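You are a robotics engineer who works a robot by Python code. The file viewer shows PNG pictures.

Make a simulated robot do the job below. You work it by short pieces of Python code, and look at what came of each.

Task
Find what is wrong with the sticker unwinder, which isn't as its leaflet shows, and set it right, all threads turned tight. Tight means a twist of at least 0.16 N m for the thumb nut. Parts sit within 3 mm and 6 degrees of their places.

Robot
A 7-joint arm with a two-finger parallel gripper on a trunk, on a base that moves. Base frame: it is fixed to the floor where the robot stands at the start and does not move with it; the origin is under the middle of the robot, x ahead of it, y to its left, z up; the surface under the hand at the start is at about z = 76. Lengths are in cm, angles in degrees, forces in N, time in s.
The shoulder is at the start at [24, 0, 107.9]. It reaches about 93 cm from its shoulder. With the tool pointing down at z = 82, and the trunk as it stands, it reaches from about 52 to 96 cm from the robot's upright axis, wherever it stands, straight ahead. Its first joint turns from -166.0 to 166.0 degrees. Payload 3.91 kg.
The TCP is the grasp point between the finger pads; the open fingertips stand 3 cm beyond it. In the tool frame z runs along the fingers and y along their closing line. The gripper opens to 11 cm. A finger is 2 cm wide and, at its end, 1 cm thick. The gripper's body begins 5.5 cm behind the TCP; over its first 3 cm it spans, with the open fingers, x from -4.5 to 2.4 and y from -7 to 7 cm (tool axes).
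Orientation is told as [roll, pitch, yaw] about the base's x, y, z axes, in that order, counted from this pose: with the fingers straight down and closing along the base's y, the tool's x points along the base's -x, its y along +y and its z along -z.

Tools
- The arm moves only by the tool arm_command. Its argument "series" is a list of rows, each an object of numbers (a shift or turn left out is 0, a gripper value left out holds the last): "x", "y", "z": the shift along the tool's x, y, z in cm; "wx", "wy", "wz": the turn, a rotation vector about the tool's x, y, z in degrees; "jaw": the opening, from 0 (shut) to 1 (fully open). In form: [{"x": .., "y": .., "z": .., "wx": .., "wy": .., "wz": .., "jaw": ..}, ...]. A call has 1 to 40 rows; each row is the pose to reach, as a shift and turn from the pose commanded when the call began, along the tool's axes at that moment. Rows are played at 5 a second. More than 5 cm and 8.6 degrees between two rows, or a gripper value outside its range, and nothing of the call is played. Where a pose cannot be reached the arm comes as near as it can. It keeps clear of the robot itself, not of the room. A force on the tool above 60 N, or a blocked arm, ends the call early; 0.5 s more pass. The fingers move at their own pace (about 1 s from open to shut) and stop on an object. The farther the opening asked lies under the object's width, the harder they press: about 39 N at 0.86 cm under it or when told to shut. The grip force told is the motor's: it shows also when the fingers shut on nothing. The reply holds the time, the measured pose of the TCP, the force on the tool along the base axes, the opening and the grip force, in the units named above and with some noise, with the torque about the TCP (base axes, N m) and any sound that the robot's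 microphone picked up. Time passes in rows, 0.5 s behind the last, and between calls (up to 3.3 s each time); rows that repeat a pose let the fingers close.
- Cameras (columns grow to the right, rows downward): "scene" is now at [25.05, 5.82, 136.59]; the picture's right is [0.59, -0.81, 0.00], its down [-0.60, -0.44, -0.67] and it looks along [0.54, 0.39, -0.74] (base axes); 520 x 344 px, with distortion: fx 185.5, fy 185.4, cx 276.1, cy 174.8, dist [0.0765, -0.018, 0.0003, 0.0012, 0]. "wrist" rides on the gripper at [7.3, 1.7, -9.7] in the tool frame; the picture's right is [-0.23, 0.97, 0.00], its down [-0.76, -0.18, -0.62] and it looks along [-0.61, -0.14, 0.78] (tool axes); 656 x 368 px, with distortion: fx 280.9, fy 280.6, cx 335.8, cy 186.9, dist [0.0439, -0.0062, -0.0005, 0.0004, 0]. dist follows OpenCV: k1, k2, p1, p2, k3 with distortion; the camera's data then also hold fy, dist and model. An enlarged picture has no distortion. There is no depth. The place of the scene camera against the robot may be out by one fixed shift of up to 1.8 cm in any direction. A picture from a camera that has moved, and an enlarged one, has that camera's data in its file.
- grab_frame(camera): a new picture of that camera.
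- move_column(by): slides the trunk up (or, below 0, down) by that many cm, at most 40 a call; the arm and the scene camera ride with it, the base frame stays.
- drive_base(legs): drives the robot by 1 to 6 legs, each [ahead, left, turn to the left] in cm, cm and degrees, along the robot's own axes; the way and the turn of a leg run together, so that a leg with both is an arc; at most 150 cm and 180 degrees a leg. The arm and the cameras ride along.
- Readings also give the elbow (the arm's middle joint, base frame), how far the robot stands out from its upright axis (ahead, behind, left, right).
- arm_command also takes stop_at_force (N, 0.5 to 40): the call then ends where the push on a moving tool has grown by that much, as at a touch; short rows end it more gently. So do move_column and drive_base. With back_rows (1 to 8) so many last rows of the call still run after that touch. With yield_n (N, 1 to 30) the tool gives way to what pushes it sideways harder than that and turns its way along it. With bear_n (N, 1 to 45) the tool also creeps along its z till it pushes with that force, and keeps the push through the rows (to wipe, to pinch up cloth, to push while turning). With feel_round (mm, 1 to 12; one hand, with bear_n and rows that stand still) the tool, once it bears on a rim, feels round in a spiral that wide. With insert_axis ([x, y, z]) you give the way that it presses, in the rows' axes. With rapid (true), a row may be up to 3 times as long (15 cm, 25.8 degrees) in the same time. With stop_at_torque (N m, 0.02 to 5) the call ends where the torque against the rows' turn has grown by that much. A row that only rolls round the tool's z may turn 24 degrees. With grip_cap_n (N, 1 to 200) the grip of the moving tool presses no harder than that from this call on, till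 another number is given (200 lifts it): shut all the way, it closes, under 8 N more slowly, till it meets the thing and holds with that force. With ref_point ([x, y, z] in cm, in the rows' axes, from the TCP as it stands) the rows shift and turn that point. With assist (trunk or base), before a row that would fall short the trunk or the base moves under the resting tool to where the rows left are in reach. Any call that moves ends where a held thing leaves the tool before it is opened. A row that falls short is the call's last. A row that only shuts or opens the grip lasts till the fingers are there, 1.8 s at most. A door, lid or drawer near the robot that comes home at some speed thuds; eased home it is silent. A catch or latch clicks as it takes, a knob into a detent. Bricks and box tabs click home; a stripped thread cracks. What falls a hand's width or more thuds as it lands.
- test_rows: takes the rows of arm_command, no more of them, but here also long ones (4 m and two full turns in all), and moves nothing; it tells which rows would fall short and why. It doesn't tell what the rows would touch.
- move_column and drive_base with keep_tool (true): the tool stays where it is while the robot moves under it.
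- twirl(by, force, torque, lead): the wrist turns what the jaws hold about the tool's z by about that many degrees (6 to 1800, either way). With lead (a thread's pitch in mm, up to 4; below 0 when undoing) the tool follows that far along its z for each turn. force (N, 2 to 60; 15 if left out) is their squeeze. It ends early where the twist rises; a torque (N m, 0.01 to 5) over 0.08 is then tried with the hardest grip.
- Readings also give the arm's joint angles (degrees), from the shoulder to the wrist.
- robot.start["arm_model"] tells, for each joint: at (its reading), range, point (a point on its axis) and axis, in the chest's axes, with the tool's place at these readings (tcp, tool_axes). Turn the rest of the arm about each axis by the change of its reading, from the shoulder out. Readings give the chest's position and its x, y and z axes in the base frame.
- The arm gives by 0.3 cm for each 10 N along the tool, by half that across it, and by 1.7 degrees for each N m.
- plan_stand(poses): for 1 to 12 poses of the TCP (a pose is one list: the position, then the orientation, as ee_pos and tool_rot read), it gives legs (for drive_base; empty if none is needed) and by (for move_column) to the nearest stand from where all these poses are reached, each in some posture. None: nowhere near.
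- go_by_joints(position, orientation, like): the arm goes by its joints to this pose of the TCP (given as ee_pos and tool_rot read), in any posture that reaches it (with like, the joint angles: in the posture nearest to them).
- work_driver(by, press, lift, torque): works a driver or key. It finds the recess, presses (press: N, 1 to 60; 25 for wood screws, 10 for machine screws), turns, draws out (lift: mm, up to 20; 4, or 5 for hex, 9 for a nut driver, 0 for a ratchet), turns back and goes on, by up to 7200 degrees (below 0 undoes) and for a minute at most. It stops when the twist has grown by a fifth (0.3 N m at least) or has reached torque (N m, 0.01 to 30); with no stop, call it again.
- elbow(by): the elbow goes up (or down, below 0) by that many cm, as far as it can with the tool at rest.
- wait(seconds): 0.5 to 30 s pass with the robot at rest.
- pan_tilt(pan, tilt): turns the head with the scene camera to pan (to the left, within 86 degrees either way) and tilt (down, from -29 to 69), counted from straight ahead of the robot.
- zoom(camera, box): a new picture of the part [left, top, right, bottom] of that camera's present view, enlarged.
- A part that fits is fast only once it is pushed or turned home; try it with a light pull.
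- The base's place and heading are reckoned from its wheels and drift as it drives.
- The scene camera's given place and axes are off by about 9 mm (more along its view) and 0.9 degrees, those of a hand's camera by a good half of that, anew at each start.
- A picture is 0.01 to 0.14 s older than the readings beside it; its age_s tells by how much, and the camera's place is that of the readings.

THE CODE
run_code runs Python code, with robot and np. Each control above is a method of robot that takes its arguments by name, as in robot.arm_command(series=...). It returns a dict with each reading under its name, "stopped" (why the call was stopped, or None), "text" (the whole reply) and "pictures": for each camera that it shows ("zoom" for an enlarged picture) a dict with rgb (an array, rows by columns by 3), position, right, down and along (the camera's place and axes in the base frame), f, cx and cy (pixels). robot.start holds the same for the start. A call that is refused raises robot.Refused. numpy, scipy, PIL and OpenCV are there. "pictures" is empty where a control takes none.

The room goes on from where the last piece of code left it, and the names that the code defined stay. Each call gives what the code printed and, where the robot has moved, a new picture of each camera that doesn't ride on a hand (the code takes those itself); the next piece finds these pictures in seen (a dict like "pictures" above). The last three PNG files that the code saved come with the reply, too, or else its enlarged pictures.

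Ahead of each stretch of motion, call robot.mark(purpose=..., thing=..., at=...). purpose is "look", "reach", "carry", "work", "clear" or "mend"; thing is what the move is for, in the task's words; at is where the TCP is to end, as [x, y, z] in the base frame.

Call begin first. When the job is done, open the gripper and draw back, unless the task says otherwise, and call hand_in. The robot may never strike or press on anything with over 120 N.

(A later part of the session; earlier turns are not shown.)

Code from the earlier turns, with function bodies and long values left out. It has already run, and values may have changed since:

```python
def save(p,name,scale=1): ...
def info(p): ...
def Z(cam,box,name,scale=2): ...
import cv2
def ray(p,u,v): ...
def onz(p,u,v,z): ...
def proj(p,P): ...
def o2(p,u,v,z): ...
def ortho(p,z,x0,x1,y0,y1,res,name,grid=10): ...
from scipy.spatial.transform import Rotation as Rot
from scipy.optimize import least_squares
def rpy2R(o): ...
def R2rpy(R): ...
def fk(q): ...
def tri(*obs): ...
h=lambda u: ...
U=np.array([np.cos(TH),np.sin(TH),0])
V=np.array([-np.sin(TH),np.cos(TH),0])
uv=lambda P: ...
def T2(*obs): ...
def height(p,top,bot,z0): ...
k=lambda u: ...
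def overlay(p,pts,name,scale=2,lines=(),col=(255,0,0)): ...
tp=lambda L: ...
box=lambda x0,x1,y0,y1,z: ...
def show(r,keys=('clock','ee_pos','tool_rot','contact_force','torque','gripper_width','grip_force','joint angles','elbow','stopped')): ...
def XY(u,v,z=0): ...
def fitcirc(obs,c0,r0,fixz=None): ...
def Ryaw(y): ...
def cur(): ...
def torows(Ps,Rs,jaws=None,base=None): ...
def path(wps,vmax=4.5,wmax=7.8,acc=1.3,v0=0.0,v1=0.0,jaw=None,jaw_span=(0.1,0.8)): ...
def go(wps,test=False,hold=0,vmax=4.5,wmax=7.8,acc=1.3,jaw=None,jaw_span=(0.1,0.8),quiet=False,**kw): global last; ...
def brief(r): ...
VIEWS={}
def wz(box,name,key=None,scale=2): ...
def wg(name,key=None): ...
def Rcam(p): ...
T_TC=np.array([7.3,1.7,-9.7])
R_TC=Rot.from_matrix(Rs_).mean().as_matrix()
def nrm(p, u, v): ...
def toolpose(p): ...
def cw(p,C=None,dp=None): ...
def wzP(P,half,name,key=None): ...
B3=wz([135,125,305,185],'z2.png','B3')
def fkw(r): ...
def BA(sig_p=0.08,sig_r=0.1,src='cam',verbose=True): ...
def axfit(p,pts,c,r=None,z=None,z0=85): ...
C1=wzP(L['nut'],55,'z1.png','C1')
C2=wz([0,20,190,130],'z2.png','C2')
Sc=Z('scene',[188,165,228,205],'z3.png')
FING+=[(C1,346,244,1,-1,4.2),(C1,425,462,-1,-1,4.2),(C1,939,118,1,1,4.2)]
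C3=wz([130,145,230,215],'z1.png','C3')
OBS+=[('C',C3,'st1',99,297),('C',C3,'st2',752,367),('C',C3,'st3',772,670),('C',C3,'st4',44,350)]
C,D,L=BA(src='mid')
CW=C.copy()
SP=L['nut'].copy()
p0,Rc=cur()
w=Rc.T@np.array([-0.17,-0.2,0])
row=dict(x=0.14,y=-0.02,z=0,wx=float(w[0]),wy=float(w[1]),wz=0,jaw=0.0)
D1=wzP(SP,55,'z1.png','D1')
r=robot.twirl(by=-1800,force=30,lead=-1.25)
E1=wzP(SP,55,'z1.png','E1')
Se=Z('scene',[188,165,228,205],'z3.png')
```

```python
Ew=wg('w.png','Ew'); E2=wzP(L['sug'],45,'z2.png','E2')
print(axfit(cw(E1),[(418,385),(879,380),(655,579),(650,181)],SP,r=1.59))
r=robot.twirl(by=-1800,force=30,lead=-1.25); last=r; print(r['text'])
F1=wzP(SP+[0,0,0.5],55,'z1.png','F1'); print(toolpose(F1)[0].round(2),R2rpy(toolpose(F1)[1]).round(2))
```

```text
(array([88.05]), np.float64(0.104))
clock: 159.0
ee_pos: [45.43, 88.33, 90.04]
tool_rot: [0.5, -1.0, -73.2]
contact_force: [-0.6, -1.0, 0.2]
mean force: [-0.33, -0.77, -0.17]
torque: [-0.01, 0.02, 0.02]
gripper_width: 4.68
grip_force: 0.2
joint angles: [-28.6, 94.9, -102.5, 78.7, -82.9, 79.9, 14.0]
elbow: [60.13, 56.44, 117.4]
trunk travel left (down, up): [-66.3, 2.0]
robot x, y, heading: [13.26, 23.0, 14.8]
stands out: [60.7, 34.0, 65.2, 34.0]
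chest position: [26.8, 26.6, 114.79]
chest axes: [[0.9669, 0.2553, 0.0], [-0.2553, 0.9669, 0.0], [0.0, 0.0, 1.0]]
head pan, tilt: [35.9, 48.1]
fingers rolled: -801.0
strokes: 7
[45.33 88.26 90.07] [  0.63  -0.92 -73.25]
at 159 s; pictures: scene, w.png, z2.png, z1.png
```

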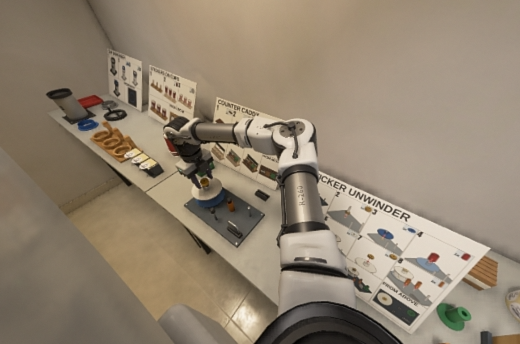

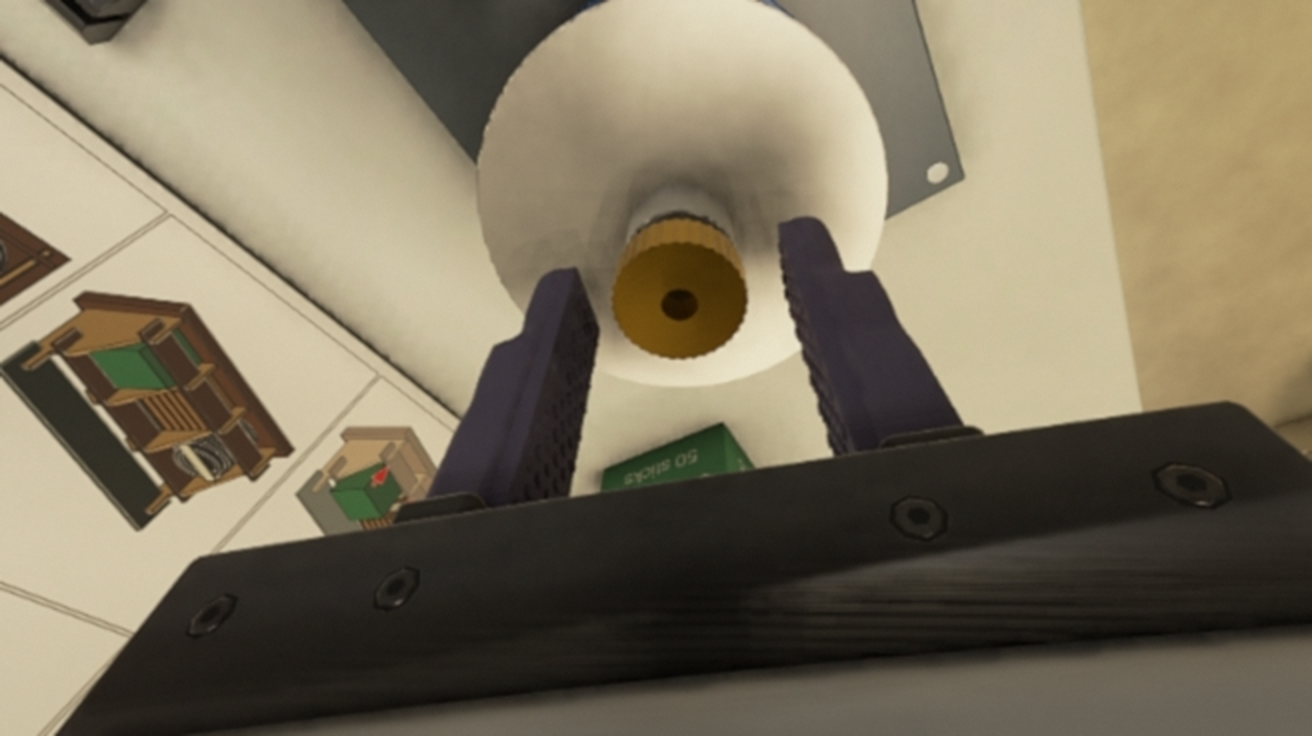

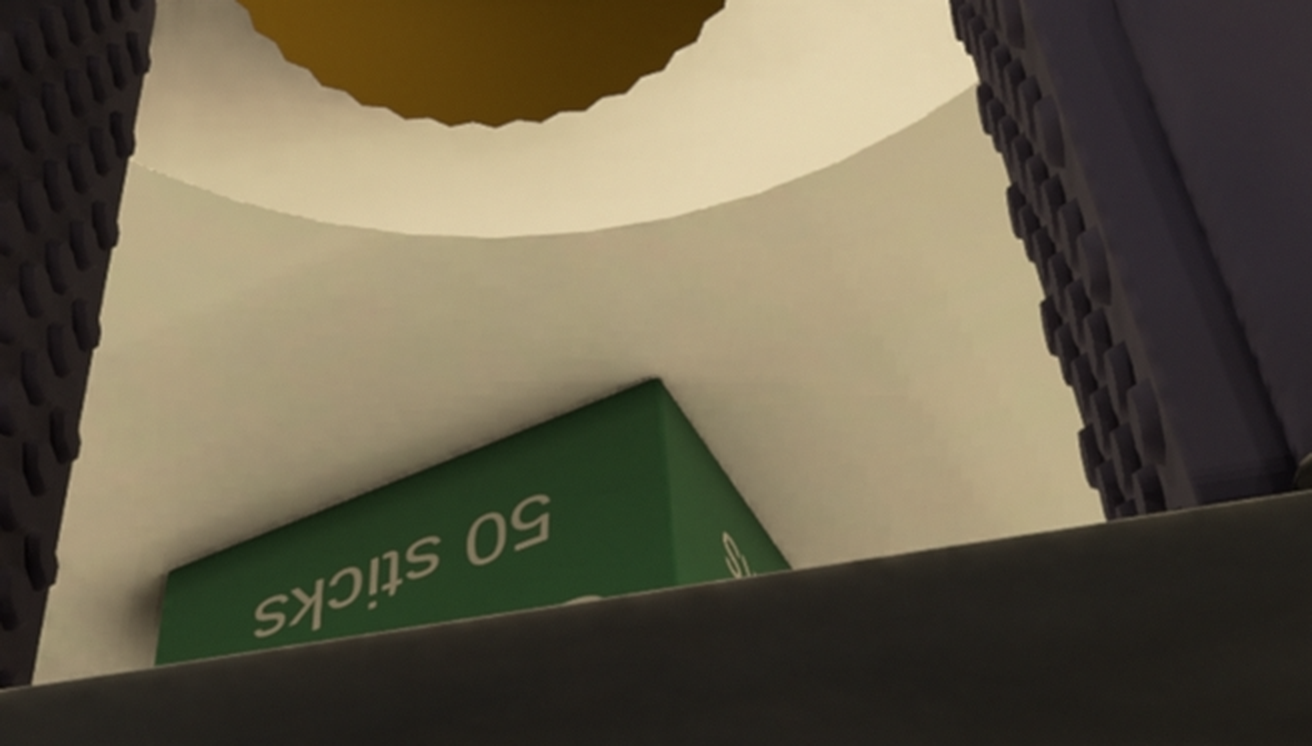

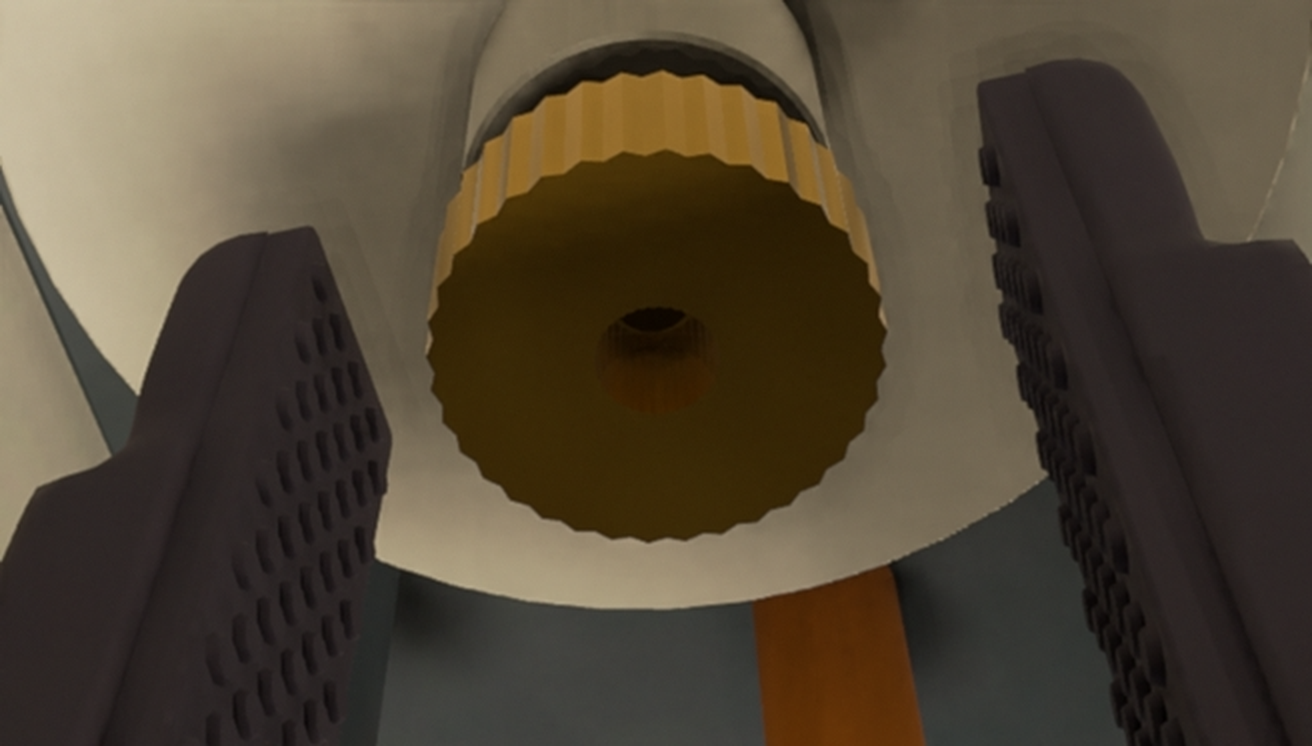

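```python
Fw=wg('w.png','Fw')
def intool(p,C=None):
    C=CW if C is None else C
    q=dict(p); Rc=Rot.from_rotvec(C[3:],degrees=True).as_matrix()@R_TC; F=np.diag([1,-1,-1.])
    # tool frame turned so that z is up: (x,-y,-z)
    q['position']=F@(T_TC+C[:3]); q['right'],q['down'],q['along']=(F@Rc).T; return q
def circ_tool(p,pts,r=None,z=None,z0=2):
    q=intool(p)
    def res(x):
        zz=x[2] if z is None else z; rr=x[-1] if r is None else r
        return [np.linalg.norm(onz(q,h(u_),h(v_),-zz)[:2]*[1,-1]-x[:2])-rr for u_,v_ in pts]
    x0=[0,0]+([z0] if z is None else [])+([1.5] if r is None else [])
    s_=least_squares(res,x0); return s_.x.round(3),np.abs(s_.fun).max().round(3)
print('C',circ_tool(C1,[(429,335),(892,332),(660,547),(655,142),(490,483),(838,467),(805,185),(500,200)],z=1.905))
for n,p,pts in(('D',D1,[(427,352),(655,563),(650,164),(490,500),(830,495),(520,210),(810,212)]),('E',E1,[(418,385),(879,380),(655,579),(650,181),(490,527),(828,508),(512,218),(797,223)]),('F',F1,[(427,345),(888,340),(658,543),(660,150),(510,500),(821,484),(515,197),(793,185)])):
    print(n,circ_tool(p,pts,r=1.595))
F2=wz([0,0,656,240],'z1.png','F2')
```

```text
C (array([ 0.147, -0.025,  1.603]), np.float64(0.023))
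D (array([-0.   ,  0.031,  1.775]), np.float64(0.019))
E (array([ 0.08 , -0.067,  1.734]), np.float64(0.014))
F (array([-0.039, -0.078,  1.832]), np.float64(0.019))
at 159 s; pictures: w.png, z1.png
```

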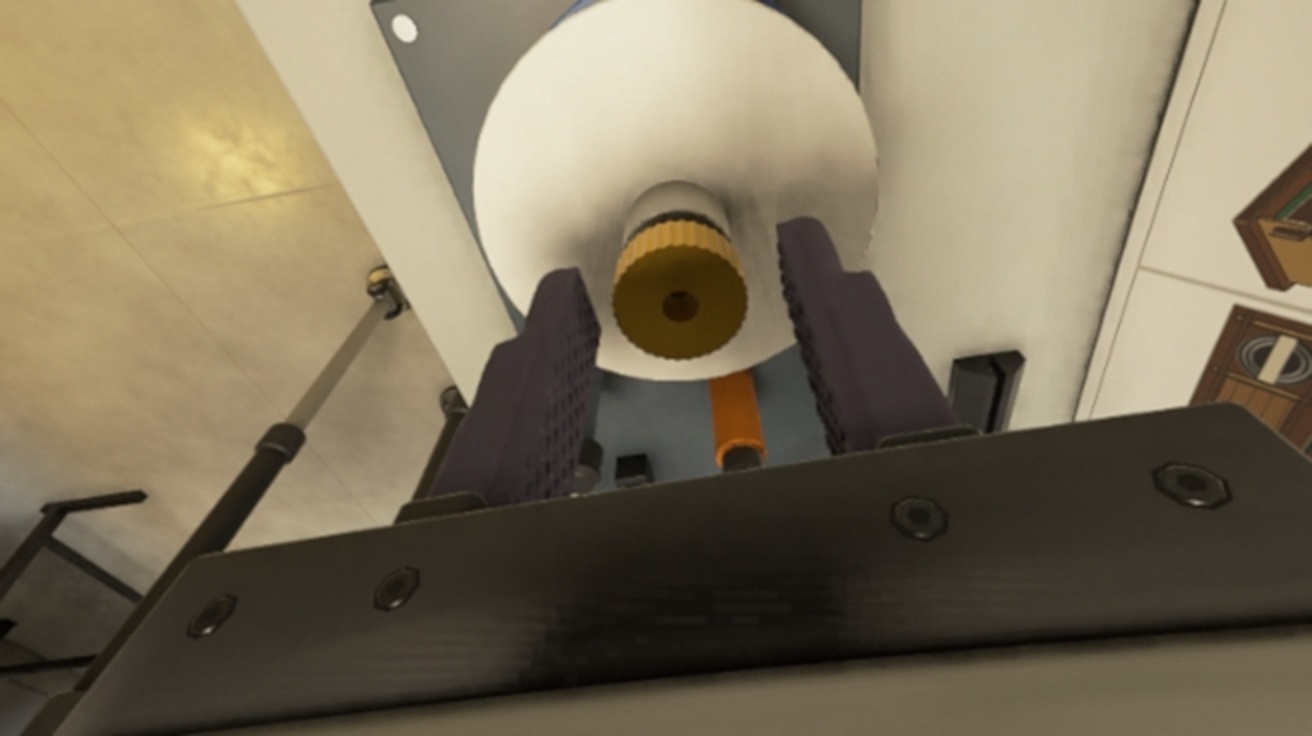

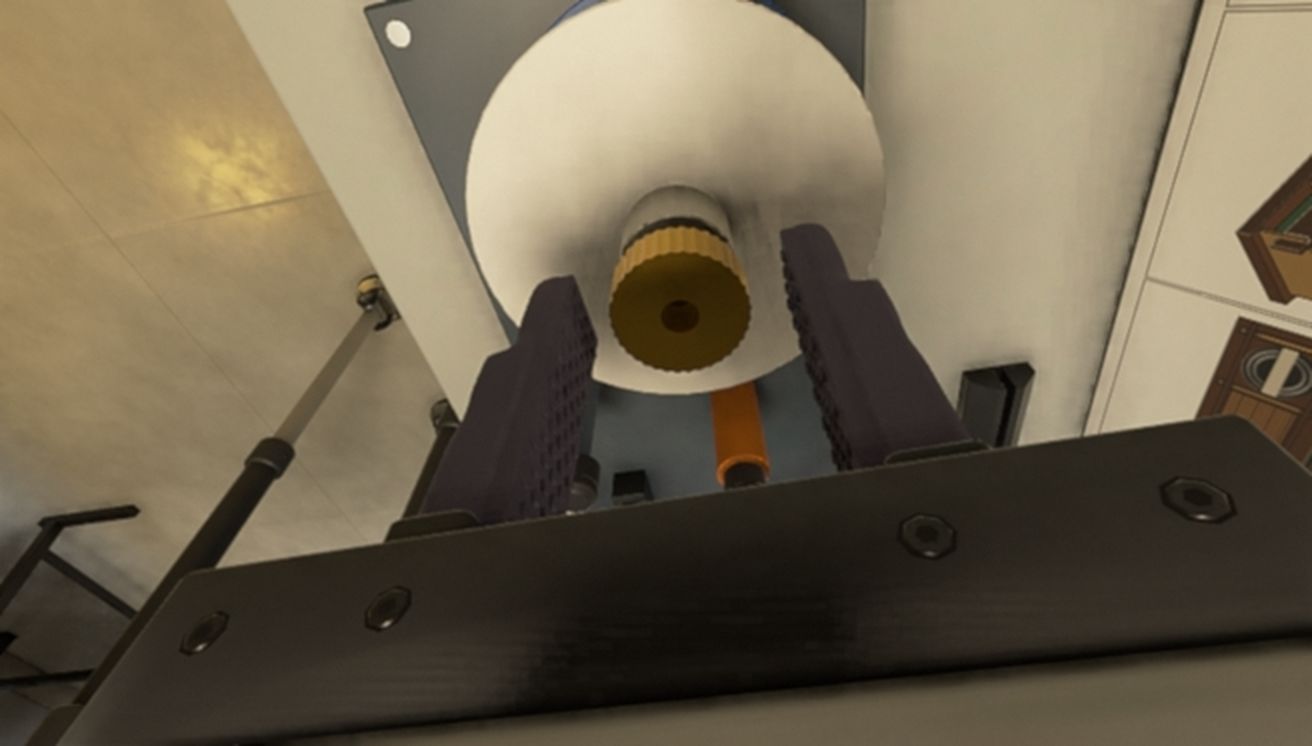

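```python
print('floor thing',onz(cw(Fw),h(378),h(280),0).round(1),onz(cw(Fw),h(452),h(398),0).round(1),onz(cw(Fw),h(140),h(495),0).round(1),last['robot x, y, heading'])
Sf=Z('scene',[188,165,228,205],'z3.png')
OBS+=[('E',E2,'sug',659,377),('E',Ew,'scr_fl',937,173),('F',F2,'scr_fl',398,34),('E',Ew,'c_fl',965,180),('F',F2,'c_fl',363,8),('E',E1,'nutE',648,394),('F',F1,'nutF',658,360)]
def shift_px(a,b,cx,cy,r_=22):
    ga=cv2.cvtColor(np.asarray(a['rgb']).astype(np.uint8),cv2.COLOR_RGB2GRAY); gb=cv2.cvtColor(np.asarray(b['rgb']).astype(np.uint8),cv2.COLOR_RGB2GRAY)
    t=ga[cy-r_:cy+r_,cx-r_:cx+r_]; m=cv2.matchTemplate(gb[cy-r_-20:cy+r_+20,cx-r_-20:cx+r_+20],t,cv2.TM_CCOEFF_NORMED); i,j=np.unravel_index(m.argmax(),m.shape); return j-20,i-20
print(shift_px(Sc,Se,227,145,14),shift_px(Se,Sf,225,141,14),(proj(Sc,SP+[0,0,1])-proj(Sc,SP)))
```

```text
floor thing [-9.  35.3  0. ] [-0.4  4.5  0. ] [-86.5 -34.    0. ] [13.26, 23.0, 14.8]
(np.int64(-2), np.int64(-4)) (np.int64(-1), np.int64(-4)) [[ -6.07200307 -14.50353572]]
at 159 s; pictures: z3.png
```

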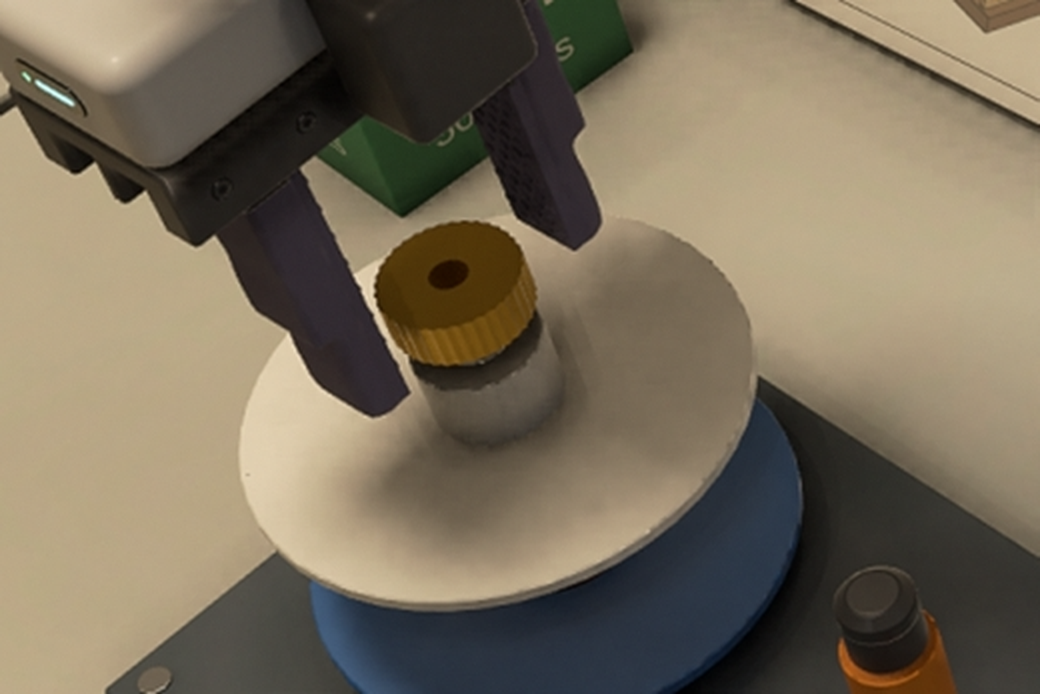

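```python
p0,Rc=cur()
w=Rc.T@np.array([-0.5,0.85,0])
r=robot.arm_command(series=[dict(x=-0.04,y=-0.07,z=0,wx=float(w[0]),wy=float(w[1]),wz=0,jaw=0.0)],ref_point=[0,0,2.3],grip_cap_n=25); last=r; brief(r)
r=robot.twirl(by=-1200,force=30,lead=-1.25); last=r; print(r['text'])
G1=wzP(SP+[0,0,0.8],55,'z1.png','G1'); print(toolpose(G1)[0].round(2),R2rpy(toolpose(G1)[1]).round(2))
Sg=Z('scene',[188,165,228,205],'z3.png')
```

```text
clock: 160.0 | ee_pos: [45.42, 88.21, 90.03] | tool_rot: [-0.4, -1.3, -73.2] | contact_force: [-0.8, -0.1, 0.1] | torque: [0.0, 0.0, -0.02] | gripper_width: 3.15 | grip_force: 21.8 | joint angles: [-28.3, 94.7, -102.2, 78.5, -82.2, 80.1, 13.5] | elbow: [60.4, 55.84, 117.0] | joints allow a turn about the tool's z of: [160.0, -180.0] | chest position: [26.8, 26.6, 114.79]
  uv tcp [66.83 73.33 90.03] elbow [ 72.86  38.18 117.  ] stopped: None
clock: 181.3
ee_pos: [45.39, 88.23, 90.58]
tool_rot: [0.1, 1.4, 87.1]
contact_force: [-0.1, -0.3, 0.2]
torque: [0.01, -0.04, 0.04]
gripper_width: 3.1
grip_force: 27.1
joint angles: [-28.0, 91.9, -98.0, 78.0, -85.5, 83.6, -146.8]
elbow: [60.49, 56.16, 115.47]
trunk travel left (down, up): [-66.3, 2.0]
robot x, y, heading: [13.26, 23.0, 14.8]
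stands out: [60.7, 34.0, 59.9, 34.0]
chest position: [26.8, 26.61, 114.79]
chest axes: [[0.9669, 0.2553, 0.0], [-0.2553, 0.9669, -0.0001], [0.0, 0.0001, 1.0]]
head pan, tilt: [35.9, 48.1]
fingers rolled: -340.0
strokes: 3
stopped: it has come off its thread and is still held
[45.33 88.22 90.76] [ 0.22  1.35 87.11]
at 181 s; pictures: scene, z1.png, z3.png
```

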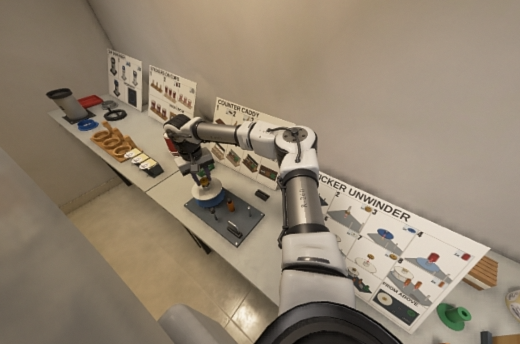

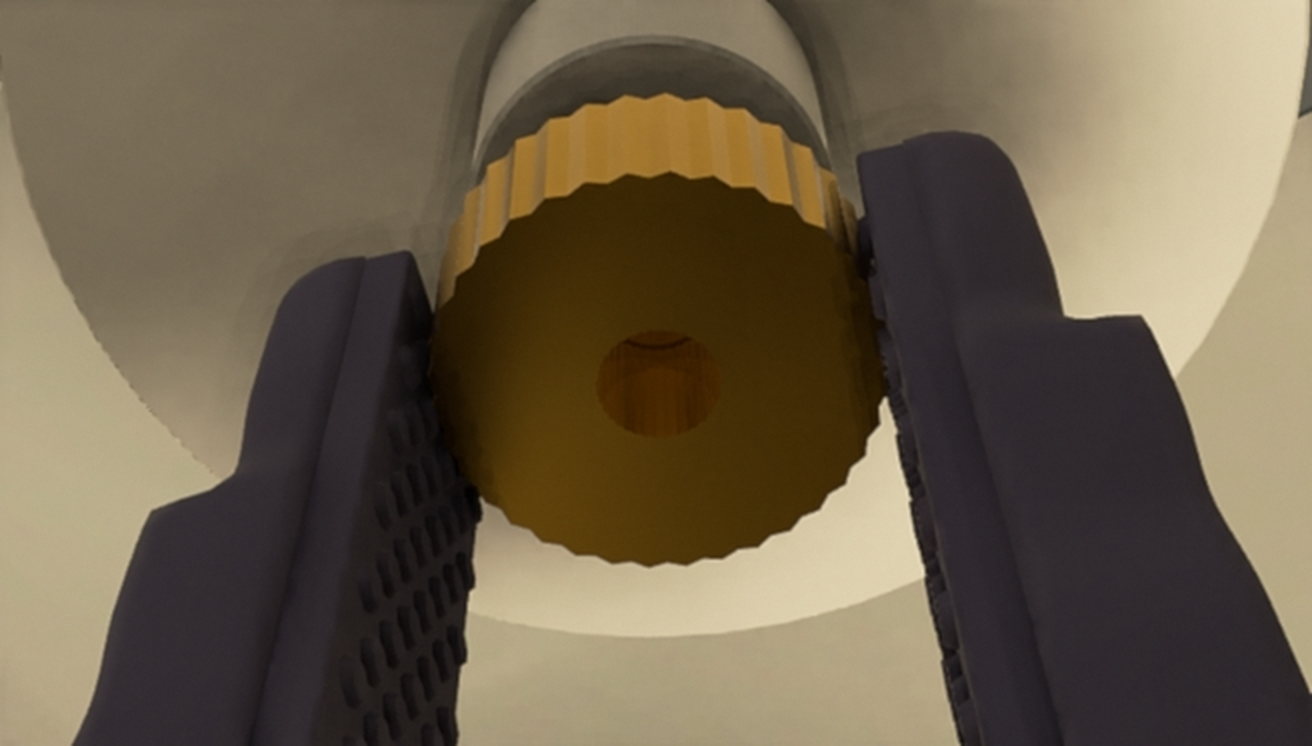

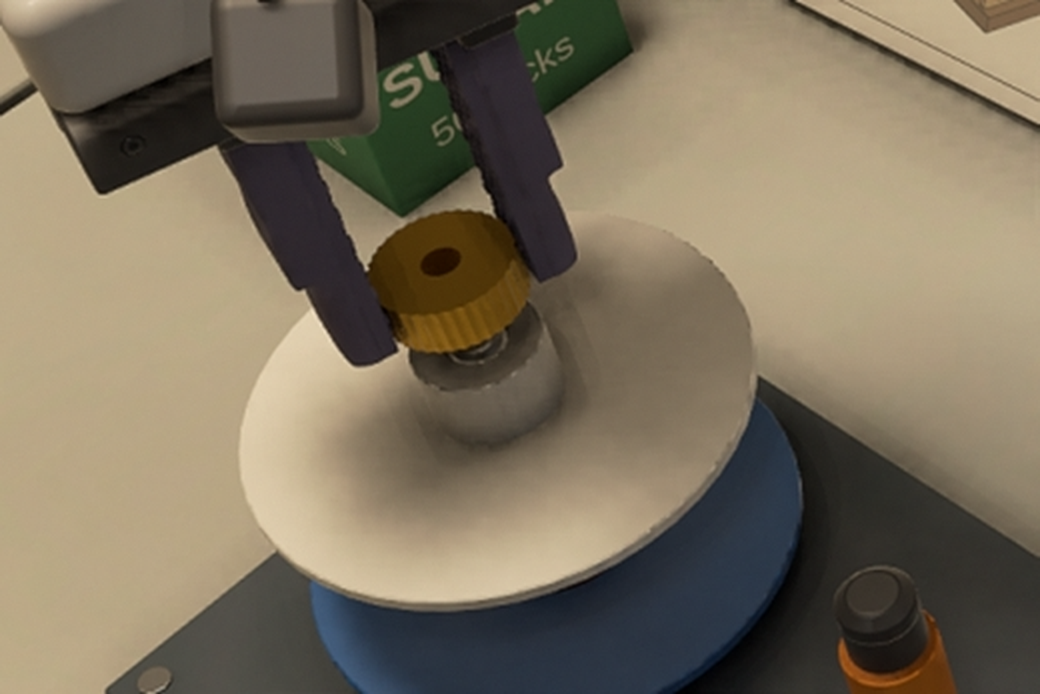

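```python
print(circ_tool(G1,[(432,360),(665,568),(662,171),(495,512),(836,490),(520,216),(815,218)],r=1.595))
C,D,L=BA(src='mid'); CW=C.copy(); SP=L['nut'].copy(); print(uv(SP))
print('caddy leaflet foot',uv(o2(cw(B3),230,665,76.05)),uv(o2(cw(VIEWS['B']),830,420,76.05)))
NUTSET=XY(79.0,72.0)
robot.mark(purpose='carry',thing='thumb nut: set it aside on the table',at=[float(NUTSET[0]),float(NUTSET[1]),79.1])
p0=np.array(last['ee_pos'])
wp=[(p0+[0,0,1.8],87),(XY(70,73,93.3),81),(XY(77.5,72.2,91),68),(XY(79,72,85),61),(XY(79,72,80.2),60)]
go(wp,test=True,vmax=3,acc=0.8)
r=go(wp,vmax=3,acc=0.8)
r=go([(XY(79,72,78.6),60)],vmax=0.3,acc=0.3,stop_at_force=3)
H1=wzP(NUTSET+[0,0,77.2],55,'z1.png','H1'); print(toolpose(H1)[0].round(2),R2rpy(toolpose(H1)[1]).round(2))
```

```text
(array([0.063, 0.004, 1.965]), np.float64(0.024))
mid cost 6.2 C [-0.51 -0.36  0.23  0.1   0.11  0.01] fp [0.97 0.07]
   A [-0.04 -0.04 -0.03 -0.01  0.03 -0.01] cam-ee [-0.    0.02 -0.  ]
   B [ 0.03  0.05  0.04 -0.04 -0.04  0.03] cam-ee [-0.01  0.11  0.31]
   C [ 0.01 -0.01 -0.01  0.03  0.01 -0.02] cam-ee [-0.   -0.01 -0.11]
   E [-0.05 -0.    0.01 -0.    0.02  0.01] cam-ee [-0.06  0.01 -0.05]
   F [ 0.03 -0.   -0.01 -0.   -0.01 -0.  ] cam-ee [-0.1  -0.07  0.03]
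   {'c_br': [57.92, 67.21, 77.06], 'c_fl': [35.26, 92.24, 77.31], 'cap2': [48.93, 77.25, 84.75], 'lf': [73.99, 60.45, 76.01], 'nut': [45.31, 88.14, 87.81], 'nutE': [47.82, 95.98, 74.47], 'nutF': [46.12, 81.55, 77.63], 'post3': [52.99, 70.26, 83.2], 'scr_br': [56.85, 67.83, 77.25], 'scr_fl': [36.26, 91.6, 77.42], 'st1': [62.22, 72.42, 76.01], 'st2': [60.76, 78.18, 76.01], 'st3': [63.85, 78.94, 76.84], 'st4': [62.23, 72.4, 76.85], 'sug': [47.4, 103.09, 76.01], 'sug2': [45.62, 110.88, 83.44]}
   big [] fing 1.0
[66.71 73.3  87.81]
caddy leaflet foot [85.94 53.29 76.05] [85.25 86.17 76.05]
[66.81 73.36 91.04] 87.1
[66.81 73.36 92.25] 87.0
[68.4  73.18 93.13] 83.9
[71.07 72.88 93.24] 79.2
[73.93 72.59 92.71] 74.7
[76.63 72.3  91.67] 70.2
[78.28 72.1  89.37] 65.0
[78.9  72.01 86.52] 61.9
[79.   72.   83.83] 60.6
[79.   72.   81.86] 60.1
[79.   72.   80.65] 60.0
[79.  72.  80.2] 60.0
12 every row is in reach
clock: 184.1 | ee_pos: [57.73, 90.19, 80.23] | tool_rot: [0.1, -0.3, 60.2] | contact_force: [-0.4, -0.7, -1.3] | torque: [0.01, 0.02, 0.0] | gripper_width: 3.1 | grip_force: 23.4 | joint angles: [-26.4, 83.1, -102.8, 59.5, -89.5, 75.2, -138.8] | elbow: [60.78, 55.29, 109.72] | joints allow a turn about the tool's z of: [310.0, -30.0] | chest position: [26.8, 26.6, 114.79]
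  uv tcp [79.23 72.04 80.23] elbow [ 73.08  37.55 109.72] stopped: None
clock: 185.6 | ee_pos: [57.39, 90.16, 79.56] | tool_rot: [0.2, 0.2, 60.2] | contact_force: [0.8, -1.0, 0.4] | torque: [0.02, 0.0, 0.04] | gripper_width: 3.1 | grip_force: 23.7 | joint angles: [-26.8, 82.5, -103.0, 58.8, -89.4, 75.1, -139.0] | elbow: [60.61, 55.45, 109.1] | joints allow a turn about the tool's z of: [310.0, -30.0] | chest position: [26.79, 26.6, 114.78] | stopped in row 5: the force on the tool changed by as much as was asked; the commanded pose now lies on the row's line, as far along as the tool got
  uv tcp [78.9  72.1  79.56] elbow [ 72.96  37.75 109.1 ] stopped: stopped in row 5: the force on the tool changed by as much as was asked; the commanded pose now lies on the row's line, as far along as the tool got
[57.34 90.   79.72] [ 0.19  0.34 60.25]
at 186 s; pictures: scene, z1.png
```

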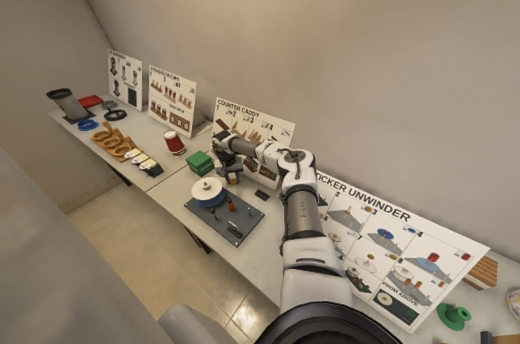

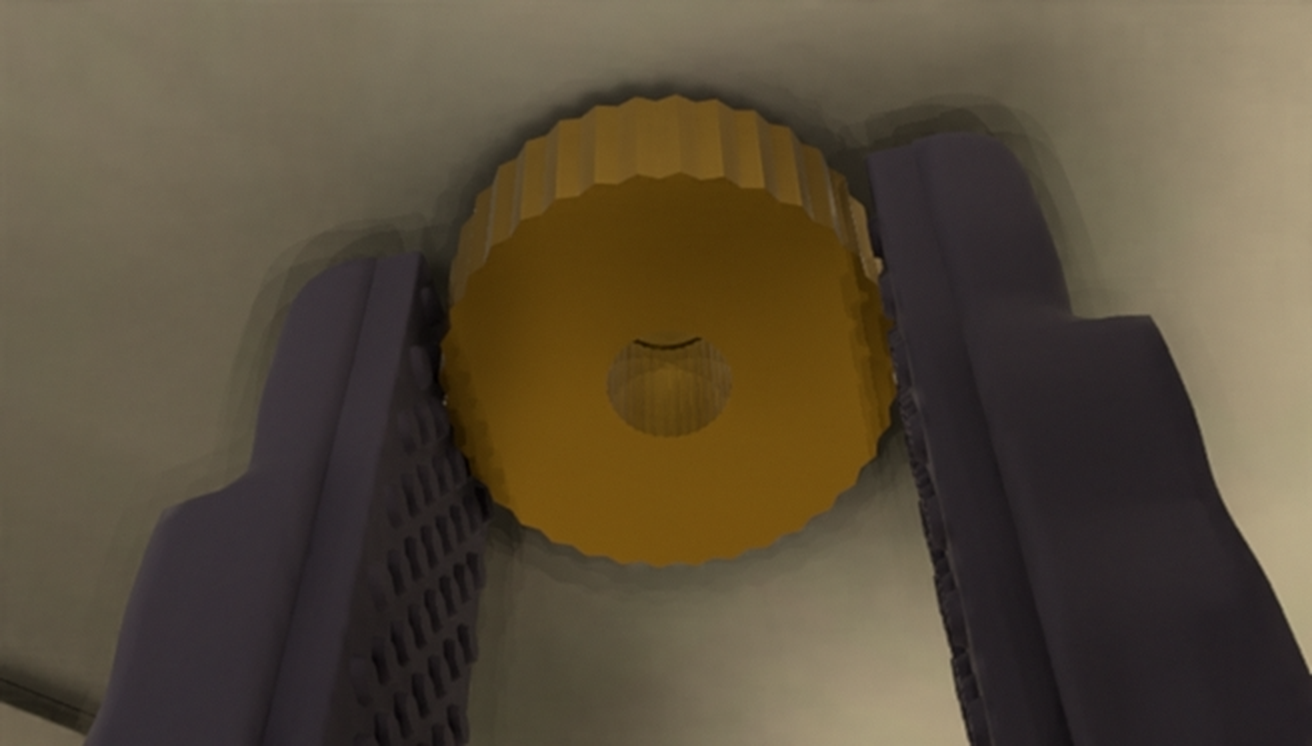

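```python
Sh=Z('scene',[210,160,255,195],'z3.png')
Hw=wg('w.png','Hw')
def jac(q):
    P,Rr,pts,axs=fk(q); return np.vstack([np.cross(axs,P-pts).T/100,axs.T]),P,Rr,pts
def sim(q0,Ps,Rs,r=None,Wt=None):
    r=last if r is None else r
    Cc=np.array(r['chest axes']).T; c0=np.array(r['chest position']); q=np.array(q0,float); out=[]
    Wt=np.ones(7) if Wt is None else Wt
    for P,R in zip(Ps,Rs):
        Pt=Cc.T@(np.array(P)-c0); Rt=Cc.T@R
        for it in range(14):
            J,p_,R_,pts=jac(q); e=np.r_[(Pt-p_)/100,Rot.from_matrix(Rt@R_.T).as_rotvec()]
            n=np.linalg.norm(e); e=e*min(1,0.03/max(n,1e-9))
            Jw=J/Wt; q=q+np.degrees((Jw.T@np.linalg.solve(Jw@Jw.T+1e-6*np.eye(6),e))/Wt)
        J,p_,R_,pts=jac(q); out.append((q.copy(),c0+pts@Cc.T))
    return out
def lin(a,ya,b,yb,n=12): return [np.array(a)+(np.array(b)-a)*t for t in np.linspace(0,1,n)],[Ryaw(ya+(yb-ya)*t) for t in np.linspace(0,1,n)]
o=sim([56.8,110.7,-70,110,-63.4,100.3,-120.7],*lin([76.04,42.25,116.28],14.8,[46.38,81.08,105.95],31.8,20)); print(o[-1][0].round(1),'seen [-15.7, 105.9, -87.7, 94.3, -73.7, 91.1, -86.6]')
o=sim([-15.7,105.9,-87.7,94.3,-73.7,91.1,-86.6],*lin([46.38,81.08,105.95],31.8,[45.51,88.24,94.45],34.9)); print(o[-1][0].round(1),'seen [-27.1, 96.3, -97.2, 79.6, -82.7, 84.2, -94.1]')
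o=sim([-28.0,91.9,-98.0,78.0,-85.5,83.6,-146.8],*lin([45.39,88.23,90.58],87.1,[57.73,90.19,80.23],60.2)); print(o[-1][0].round(1),'seen [-26.4, 83.1, -102.8, 59.5, -89.5, 75.2, -138.8]')
```

```text
[-15.9 113.  -94.3  94.3 -67.3  84.4 -88.8] seen [-15.7, 105.9, -87.7, 94.3, -73.7, 91.1, -86.6]
[-27.   96.2 -97.3  79.7 -82.5  84.  -94.1] seen [-27.1, 96.3, -97.2, 79.6, -82.7, 84.2, -94.1]
[ -26.6   83.1 -102.7   59.   -89.5   75.6 -139.2] seen [-26.4, 83.1, -102.8, 59.5, -89.5, 75.2, -138.8]
at 186 s; pictures: z3.png, w.png
```

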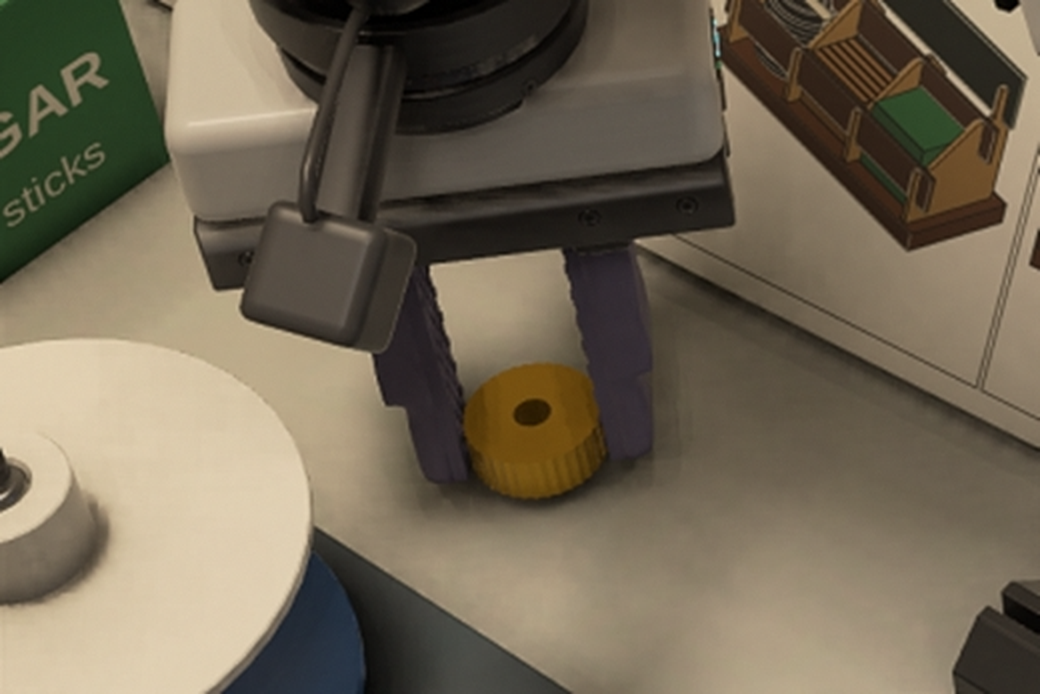

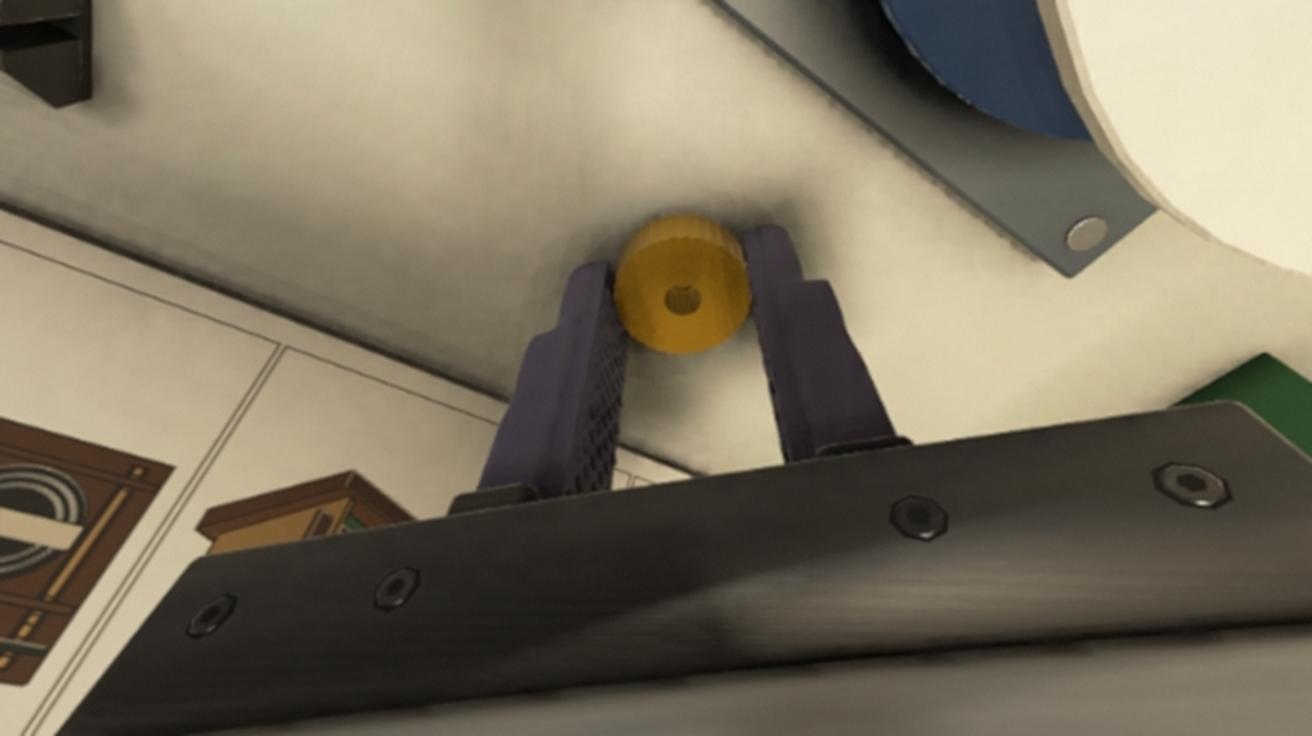

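```python
H2=wz([510,90,656,200],'z1.png','H2'); H3=wz([0,0,110,62],'z2.png','H3')
```

```text
at 186 s; pictures: z1.png, z2.png
```

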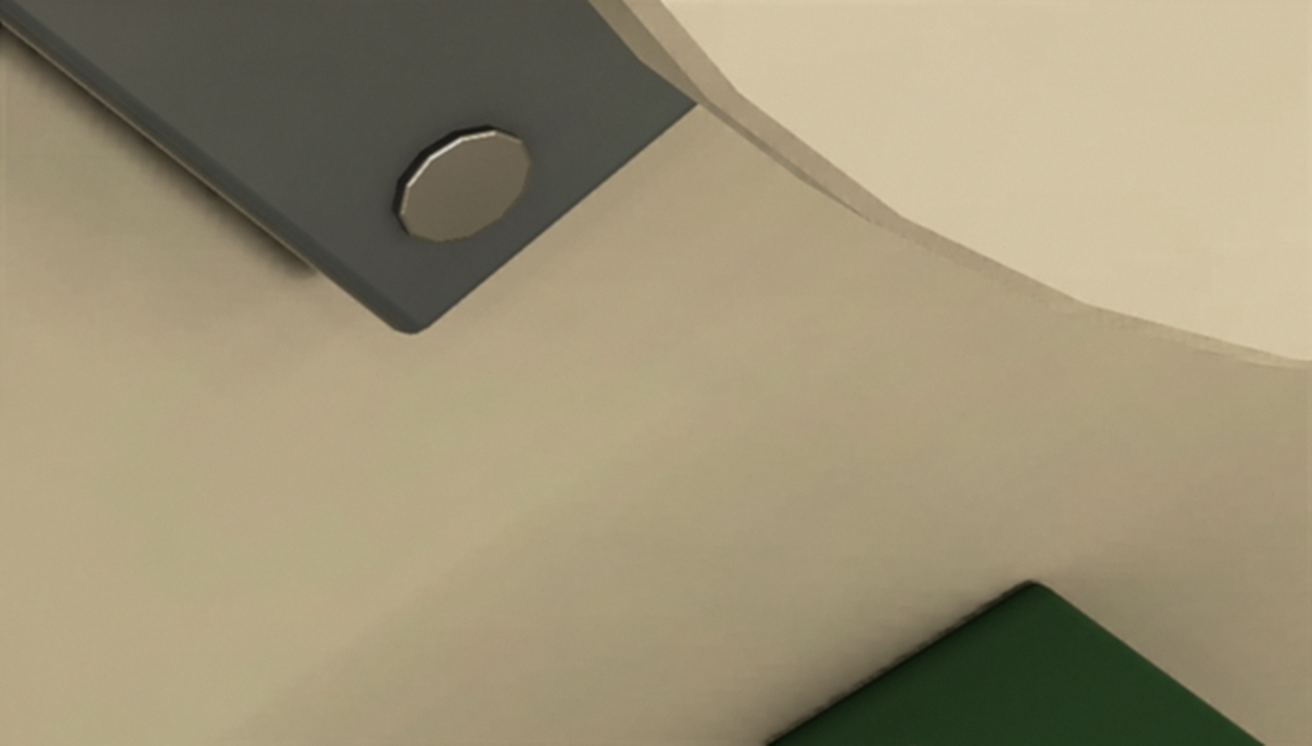

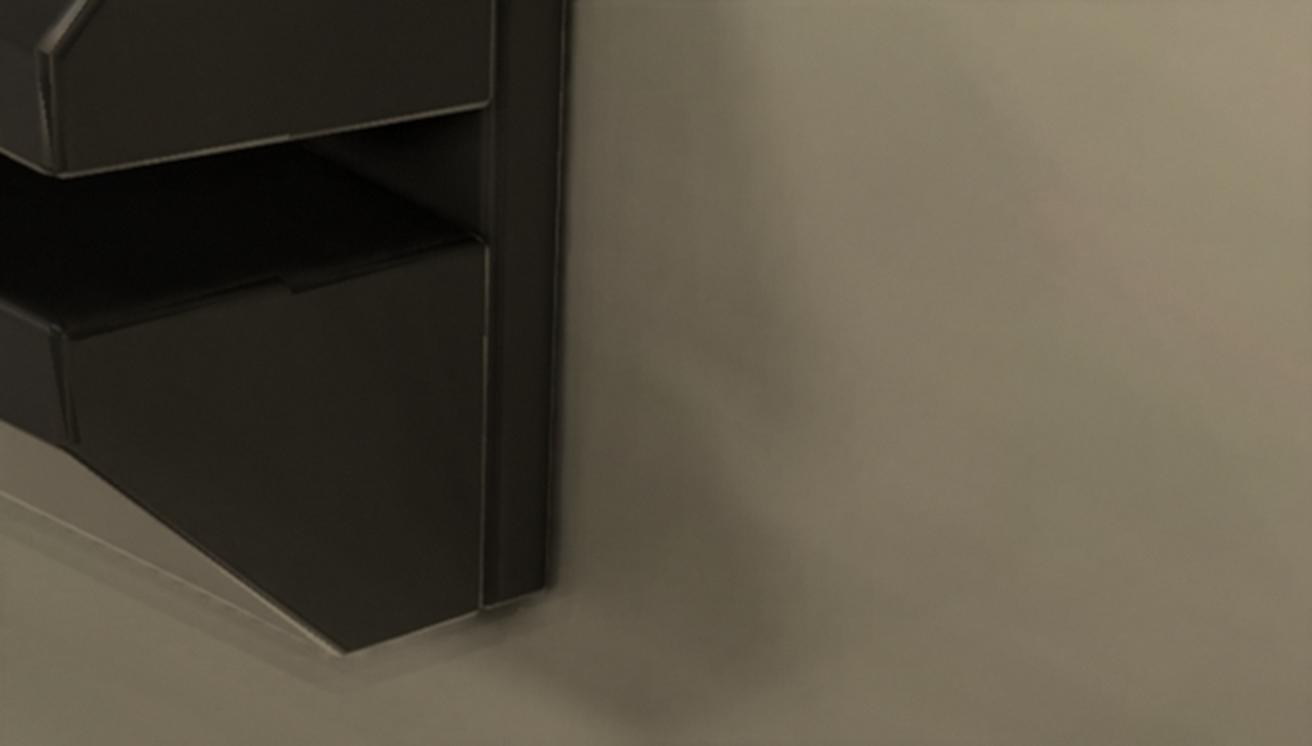

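```python
OBS=[o for o in OBS if o[2] not in('nutE','nutF')]
OBS+=[('H',H2,'sug',1030,578),('H',H3,'st3',345,655)]
C,D,L=BA(src='mid'); CW=C.copy()
print(circ_tool(H1,[(441,370),(675,568),(672,175),(507,514),(846,492),(530,217),(825,220)],r=1.595))
print('nut bottom',axfit(intool(H1),[(672,95),(590,112),(760,113)],[0.06,0],r=1.595,z0=-3))
def chain(keys,q0=None,r=None,n=10,verbose=True):
    r=last if r is None else r
    q=np.array(r['joint angles']) if q0 is None else q0; a=np.array(r['ee_pos']); ya=r['tool_rot'][2]
    for b,yb in keys:
        o=sim(q,*lin(a,ya,b,yb,n),r=r); q=o[-1][0]; a=np.array(b); ya=yb
        if verbose: print(uv(a),yb,'q',q.round(0),'elbow',uv(o[-1][1][3]).round(0),'leaflet dist',round(min(leafdist(x[1]) for x in o),1))
    return q
def leafdist(pts):
    # arm's centre line (shoulder, elbow, wrist) to the leaflet's face
    S=np.vstack([pts[1]+(pts[3]-pts[1])*t for t in np.linspace(0,1,15)]+[pts[3]+(pts[5]-pts[3])*t for t in np.linspace(0,1,15)])
    Q=np.stack([S@U,S@V,S[:,2]],1); a=np.array([67.5,76.]); b=np.array([82.,104.]); e=(b-a)/np.linalg.norm(b-a)
    t=np.clip((Q[:,[0,2]]-a)@e,0,np.linalg.norm(b-a)); F=a+np.outer(t,e); vv=np.clip(Q[:,1],-1.5,40)
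    return np.sqrt(((Q[:,[0,2]]-F)**2).sum(1)+(Q[:,1]-vv)**2).min()
chain([(XY(79,72,92),55),(SP*[1,1,0]+[0,0,88],45),(SP*[1,1,0]+[0,0,93],45),(XY(60,44,93),25),(XY(60,43,80),25),(XY(60,43,112),20),(XY(76,19,115),-20),(XY(91,-20,112),-60),(XY(91,-27,82),-60)]);
```

```text
mid cost 7.1 C [-0.52 -0.35  0.23  0.13  0.14  0.04] fp [0.97 0.07]
   A [-0.04 -0.04 -0.03 -0.03  0.03  0.01] cam-ee [-0.    0.02 -0.  ]
   B [ 0.03  0.03  0.04 -0.05 -0.04  0.04] cam-ee [-0.01  0.11  0.31]
   C [ 0.01 -0.03 -0.01  0.03 -0.   -0.01] cam-ee [-0.   -0.01 -0.11]
   E [-0.06 -0.02 -0.01 -0.01  0.03  0.01] cam-ee [-0.06  0.01 -0.05]
   F [ 0.04 -0.   -0.01 -0.   -0.02 -0.  ] cam-ee [-0.1  -0.07  0.03]
   H [ 0.01  0.06  0.02  0.04  0.02 -0.05] cam-ee [-0.05 -0.16  0.16]
   {'c_br': [57.9, 67.18, 77.09], 'c_fl': [35.24, 92.24, 77.26], 'cap2': [48.93, 77.23, 84.77], 'lf': [73.98, 60.41, 76.03], 'nut': [45.31, 88.12, 87.82], 'post3': [52.98, 70.24, 83.22], 'scr_br': [56.83, 67.8, 77.27], 'scr_fl': [36.24, 91.6, 77.36], 'st1': [62.21, 72.38, 76.04], 'st2': [60.75, 78.15, 76.04], 'st3': [63.84, 78.91, 76.86], 'st4': [62.22, 72.37, 76.88], 'sug': [47.38, 103.01, 76.04], 'sug2': [45.61, 110.78, 83.48]}
   big [] fing 1.0
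(array([0.071, 0.002, 1.934]), np.float64(0.026))
nut bottom (array([-3.21]), np.float64(0.016))
[79. 72. 92.] 55 q [ -24.   93.  -98.   65.  -84.   84. -132.] elbow [ 74.  36. 116.] leaflet dist 9.4
[66.71 73.3  88.  ] 45 q [ -28.   91. -100.   79.  -87.   80. -104.] elbow [ 73.  38. 115.] leaflet dist 13.4
[66.71 73.3  93.  ] 45 q [ -27.   94.  -97.   80.  -84.   84. -104.] elbow [ 73.  38. 117.] leaflet dist 13.8
[60. 44. 93.] 25 q [ 14. 100. -96. 141. -88.  78. -63.] elbow [ 78.  14. 121.] leaflet dist 15.3
[60. 43. 80.] 25 q [  11.   90. -118.  137. -111.   71.  -61.] elbow [ 79.  15. 113.] leaflet dist 9.6
[ 60.  43. 112.] 20 q [ 20. 111. -65. 134. -57.  92. -66.] elbow [ 75.  10. 129.] leaflet dist 9.6
[ 76.  19. 115.] -20 q [ 63. 100. -59. 126. -63. 109. -75.] elbow [ 61. -11. 123.] leaflet dist 25.2
[ 91. -20. 112.] -60 q [  71.   97.  -71.   66.  -91.  110. -109.] elbow [ 58. -14. 120.] leaflet dist 26.6
[ 91. -27.  82.] -60 q [  70.   76.  -85.   53. -105.   86. -122.] elbow [ 58. -13. 106.] leaflet dist 19.8
at 186 s; pictures: none, as the robot has not moved
```

```python
r=robot.arm_command(series=[dict(z=0.2),dict(z=0.33)]); last=r; brief(r)
p=robot.grab_frame(camera='wrist')['pictures']['wrist']; print(toolpose(p)[0].round(2))
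```

```text
clock: 186.4 | ee_pos: [57.41, 90.16, 79.41] | tool_rot: [0.2, 0.2, 60.2] | contact_force: [-0.5, -1.5, 4.3] | torque: [-0.01, 0.0, -0.02] | gripper_width: 3.1 | grip_force: 23.0 | joint angles: [-27.0, 82.4, -102.9, 58.4, -89.4, 75.1, -139.3] | elbow: [60.98, 55.72, 109.63] | joints allow a turn about the tool's z of: [310.0, -30.0] | chest position: [26.78, 26.57, 114.8]
  uv tcp [78.91 72.09 79.41] elbow [ 73.39  37.91 109.63] stopped: None
[57.34 90.31 79.6 ]
at 186 s; pictures: scene
```

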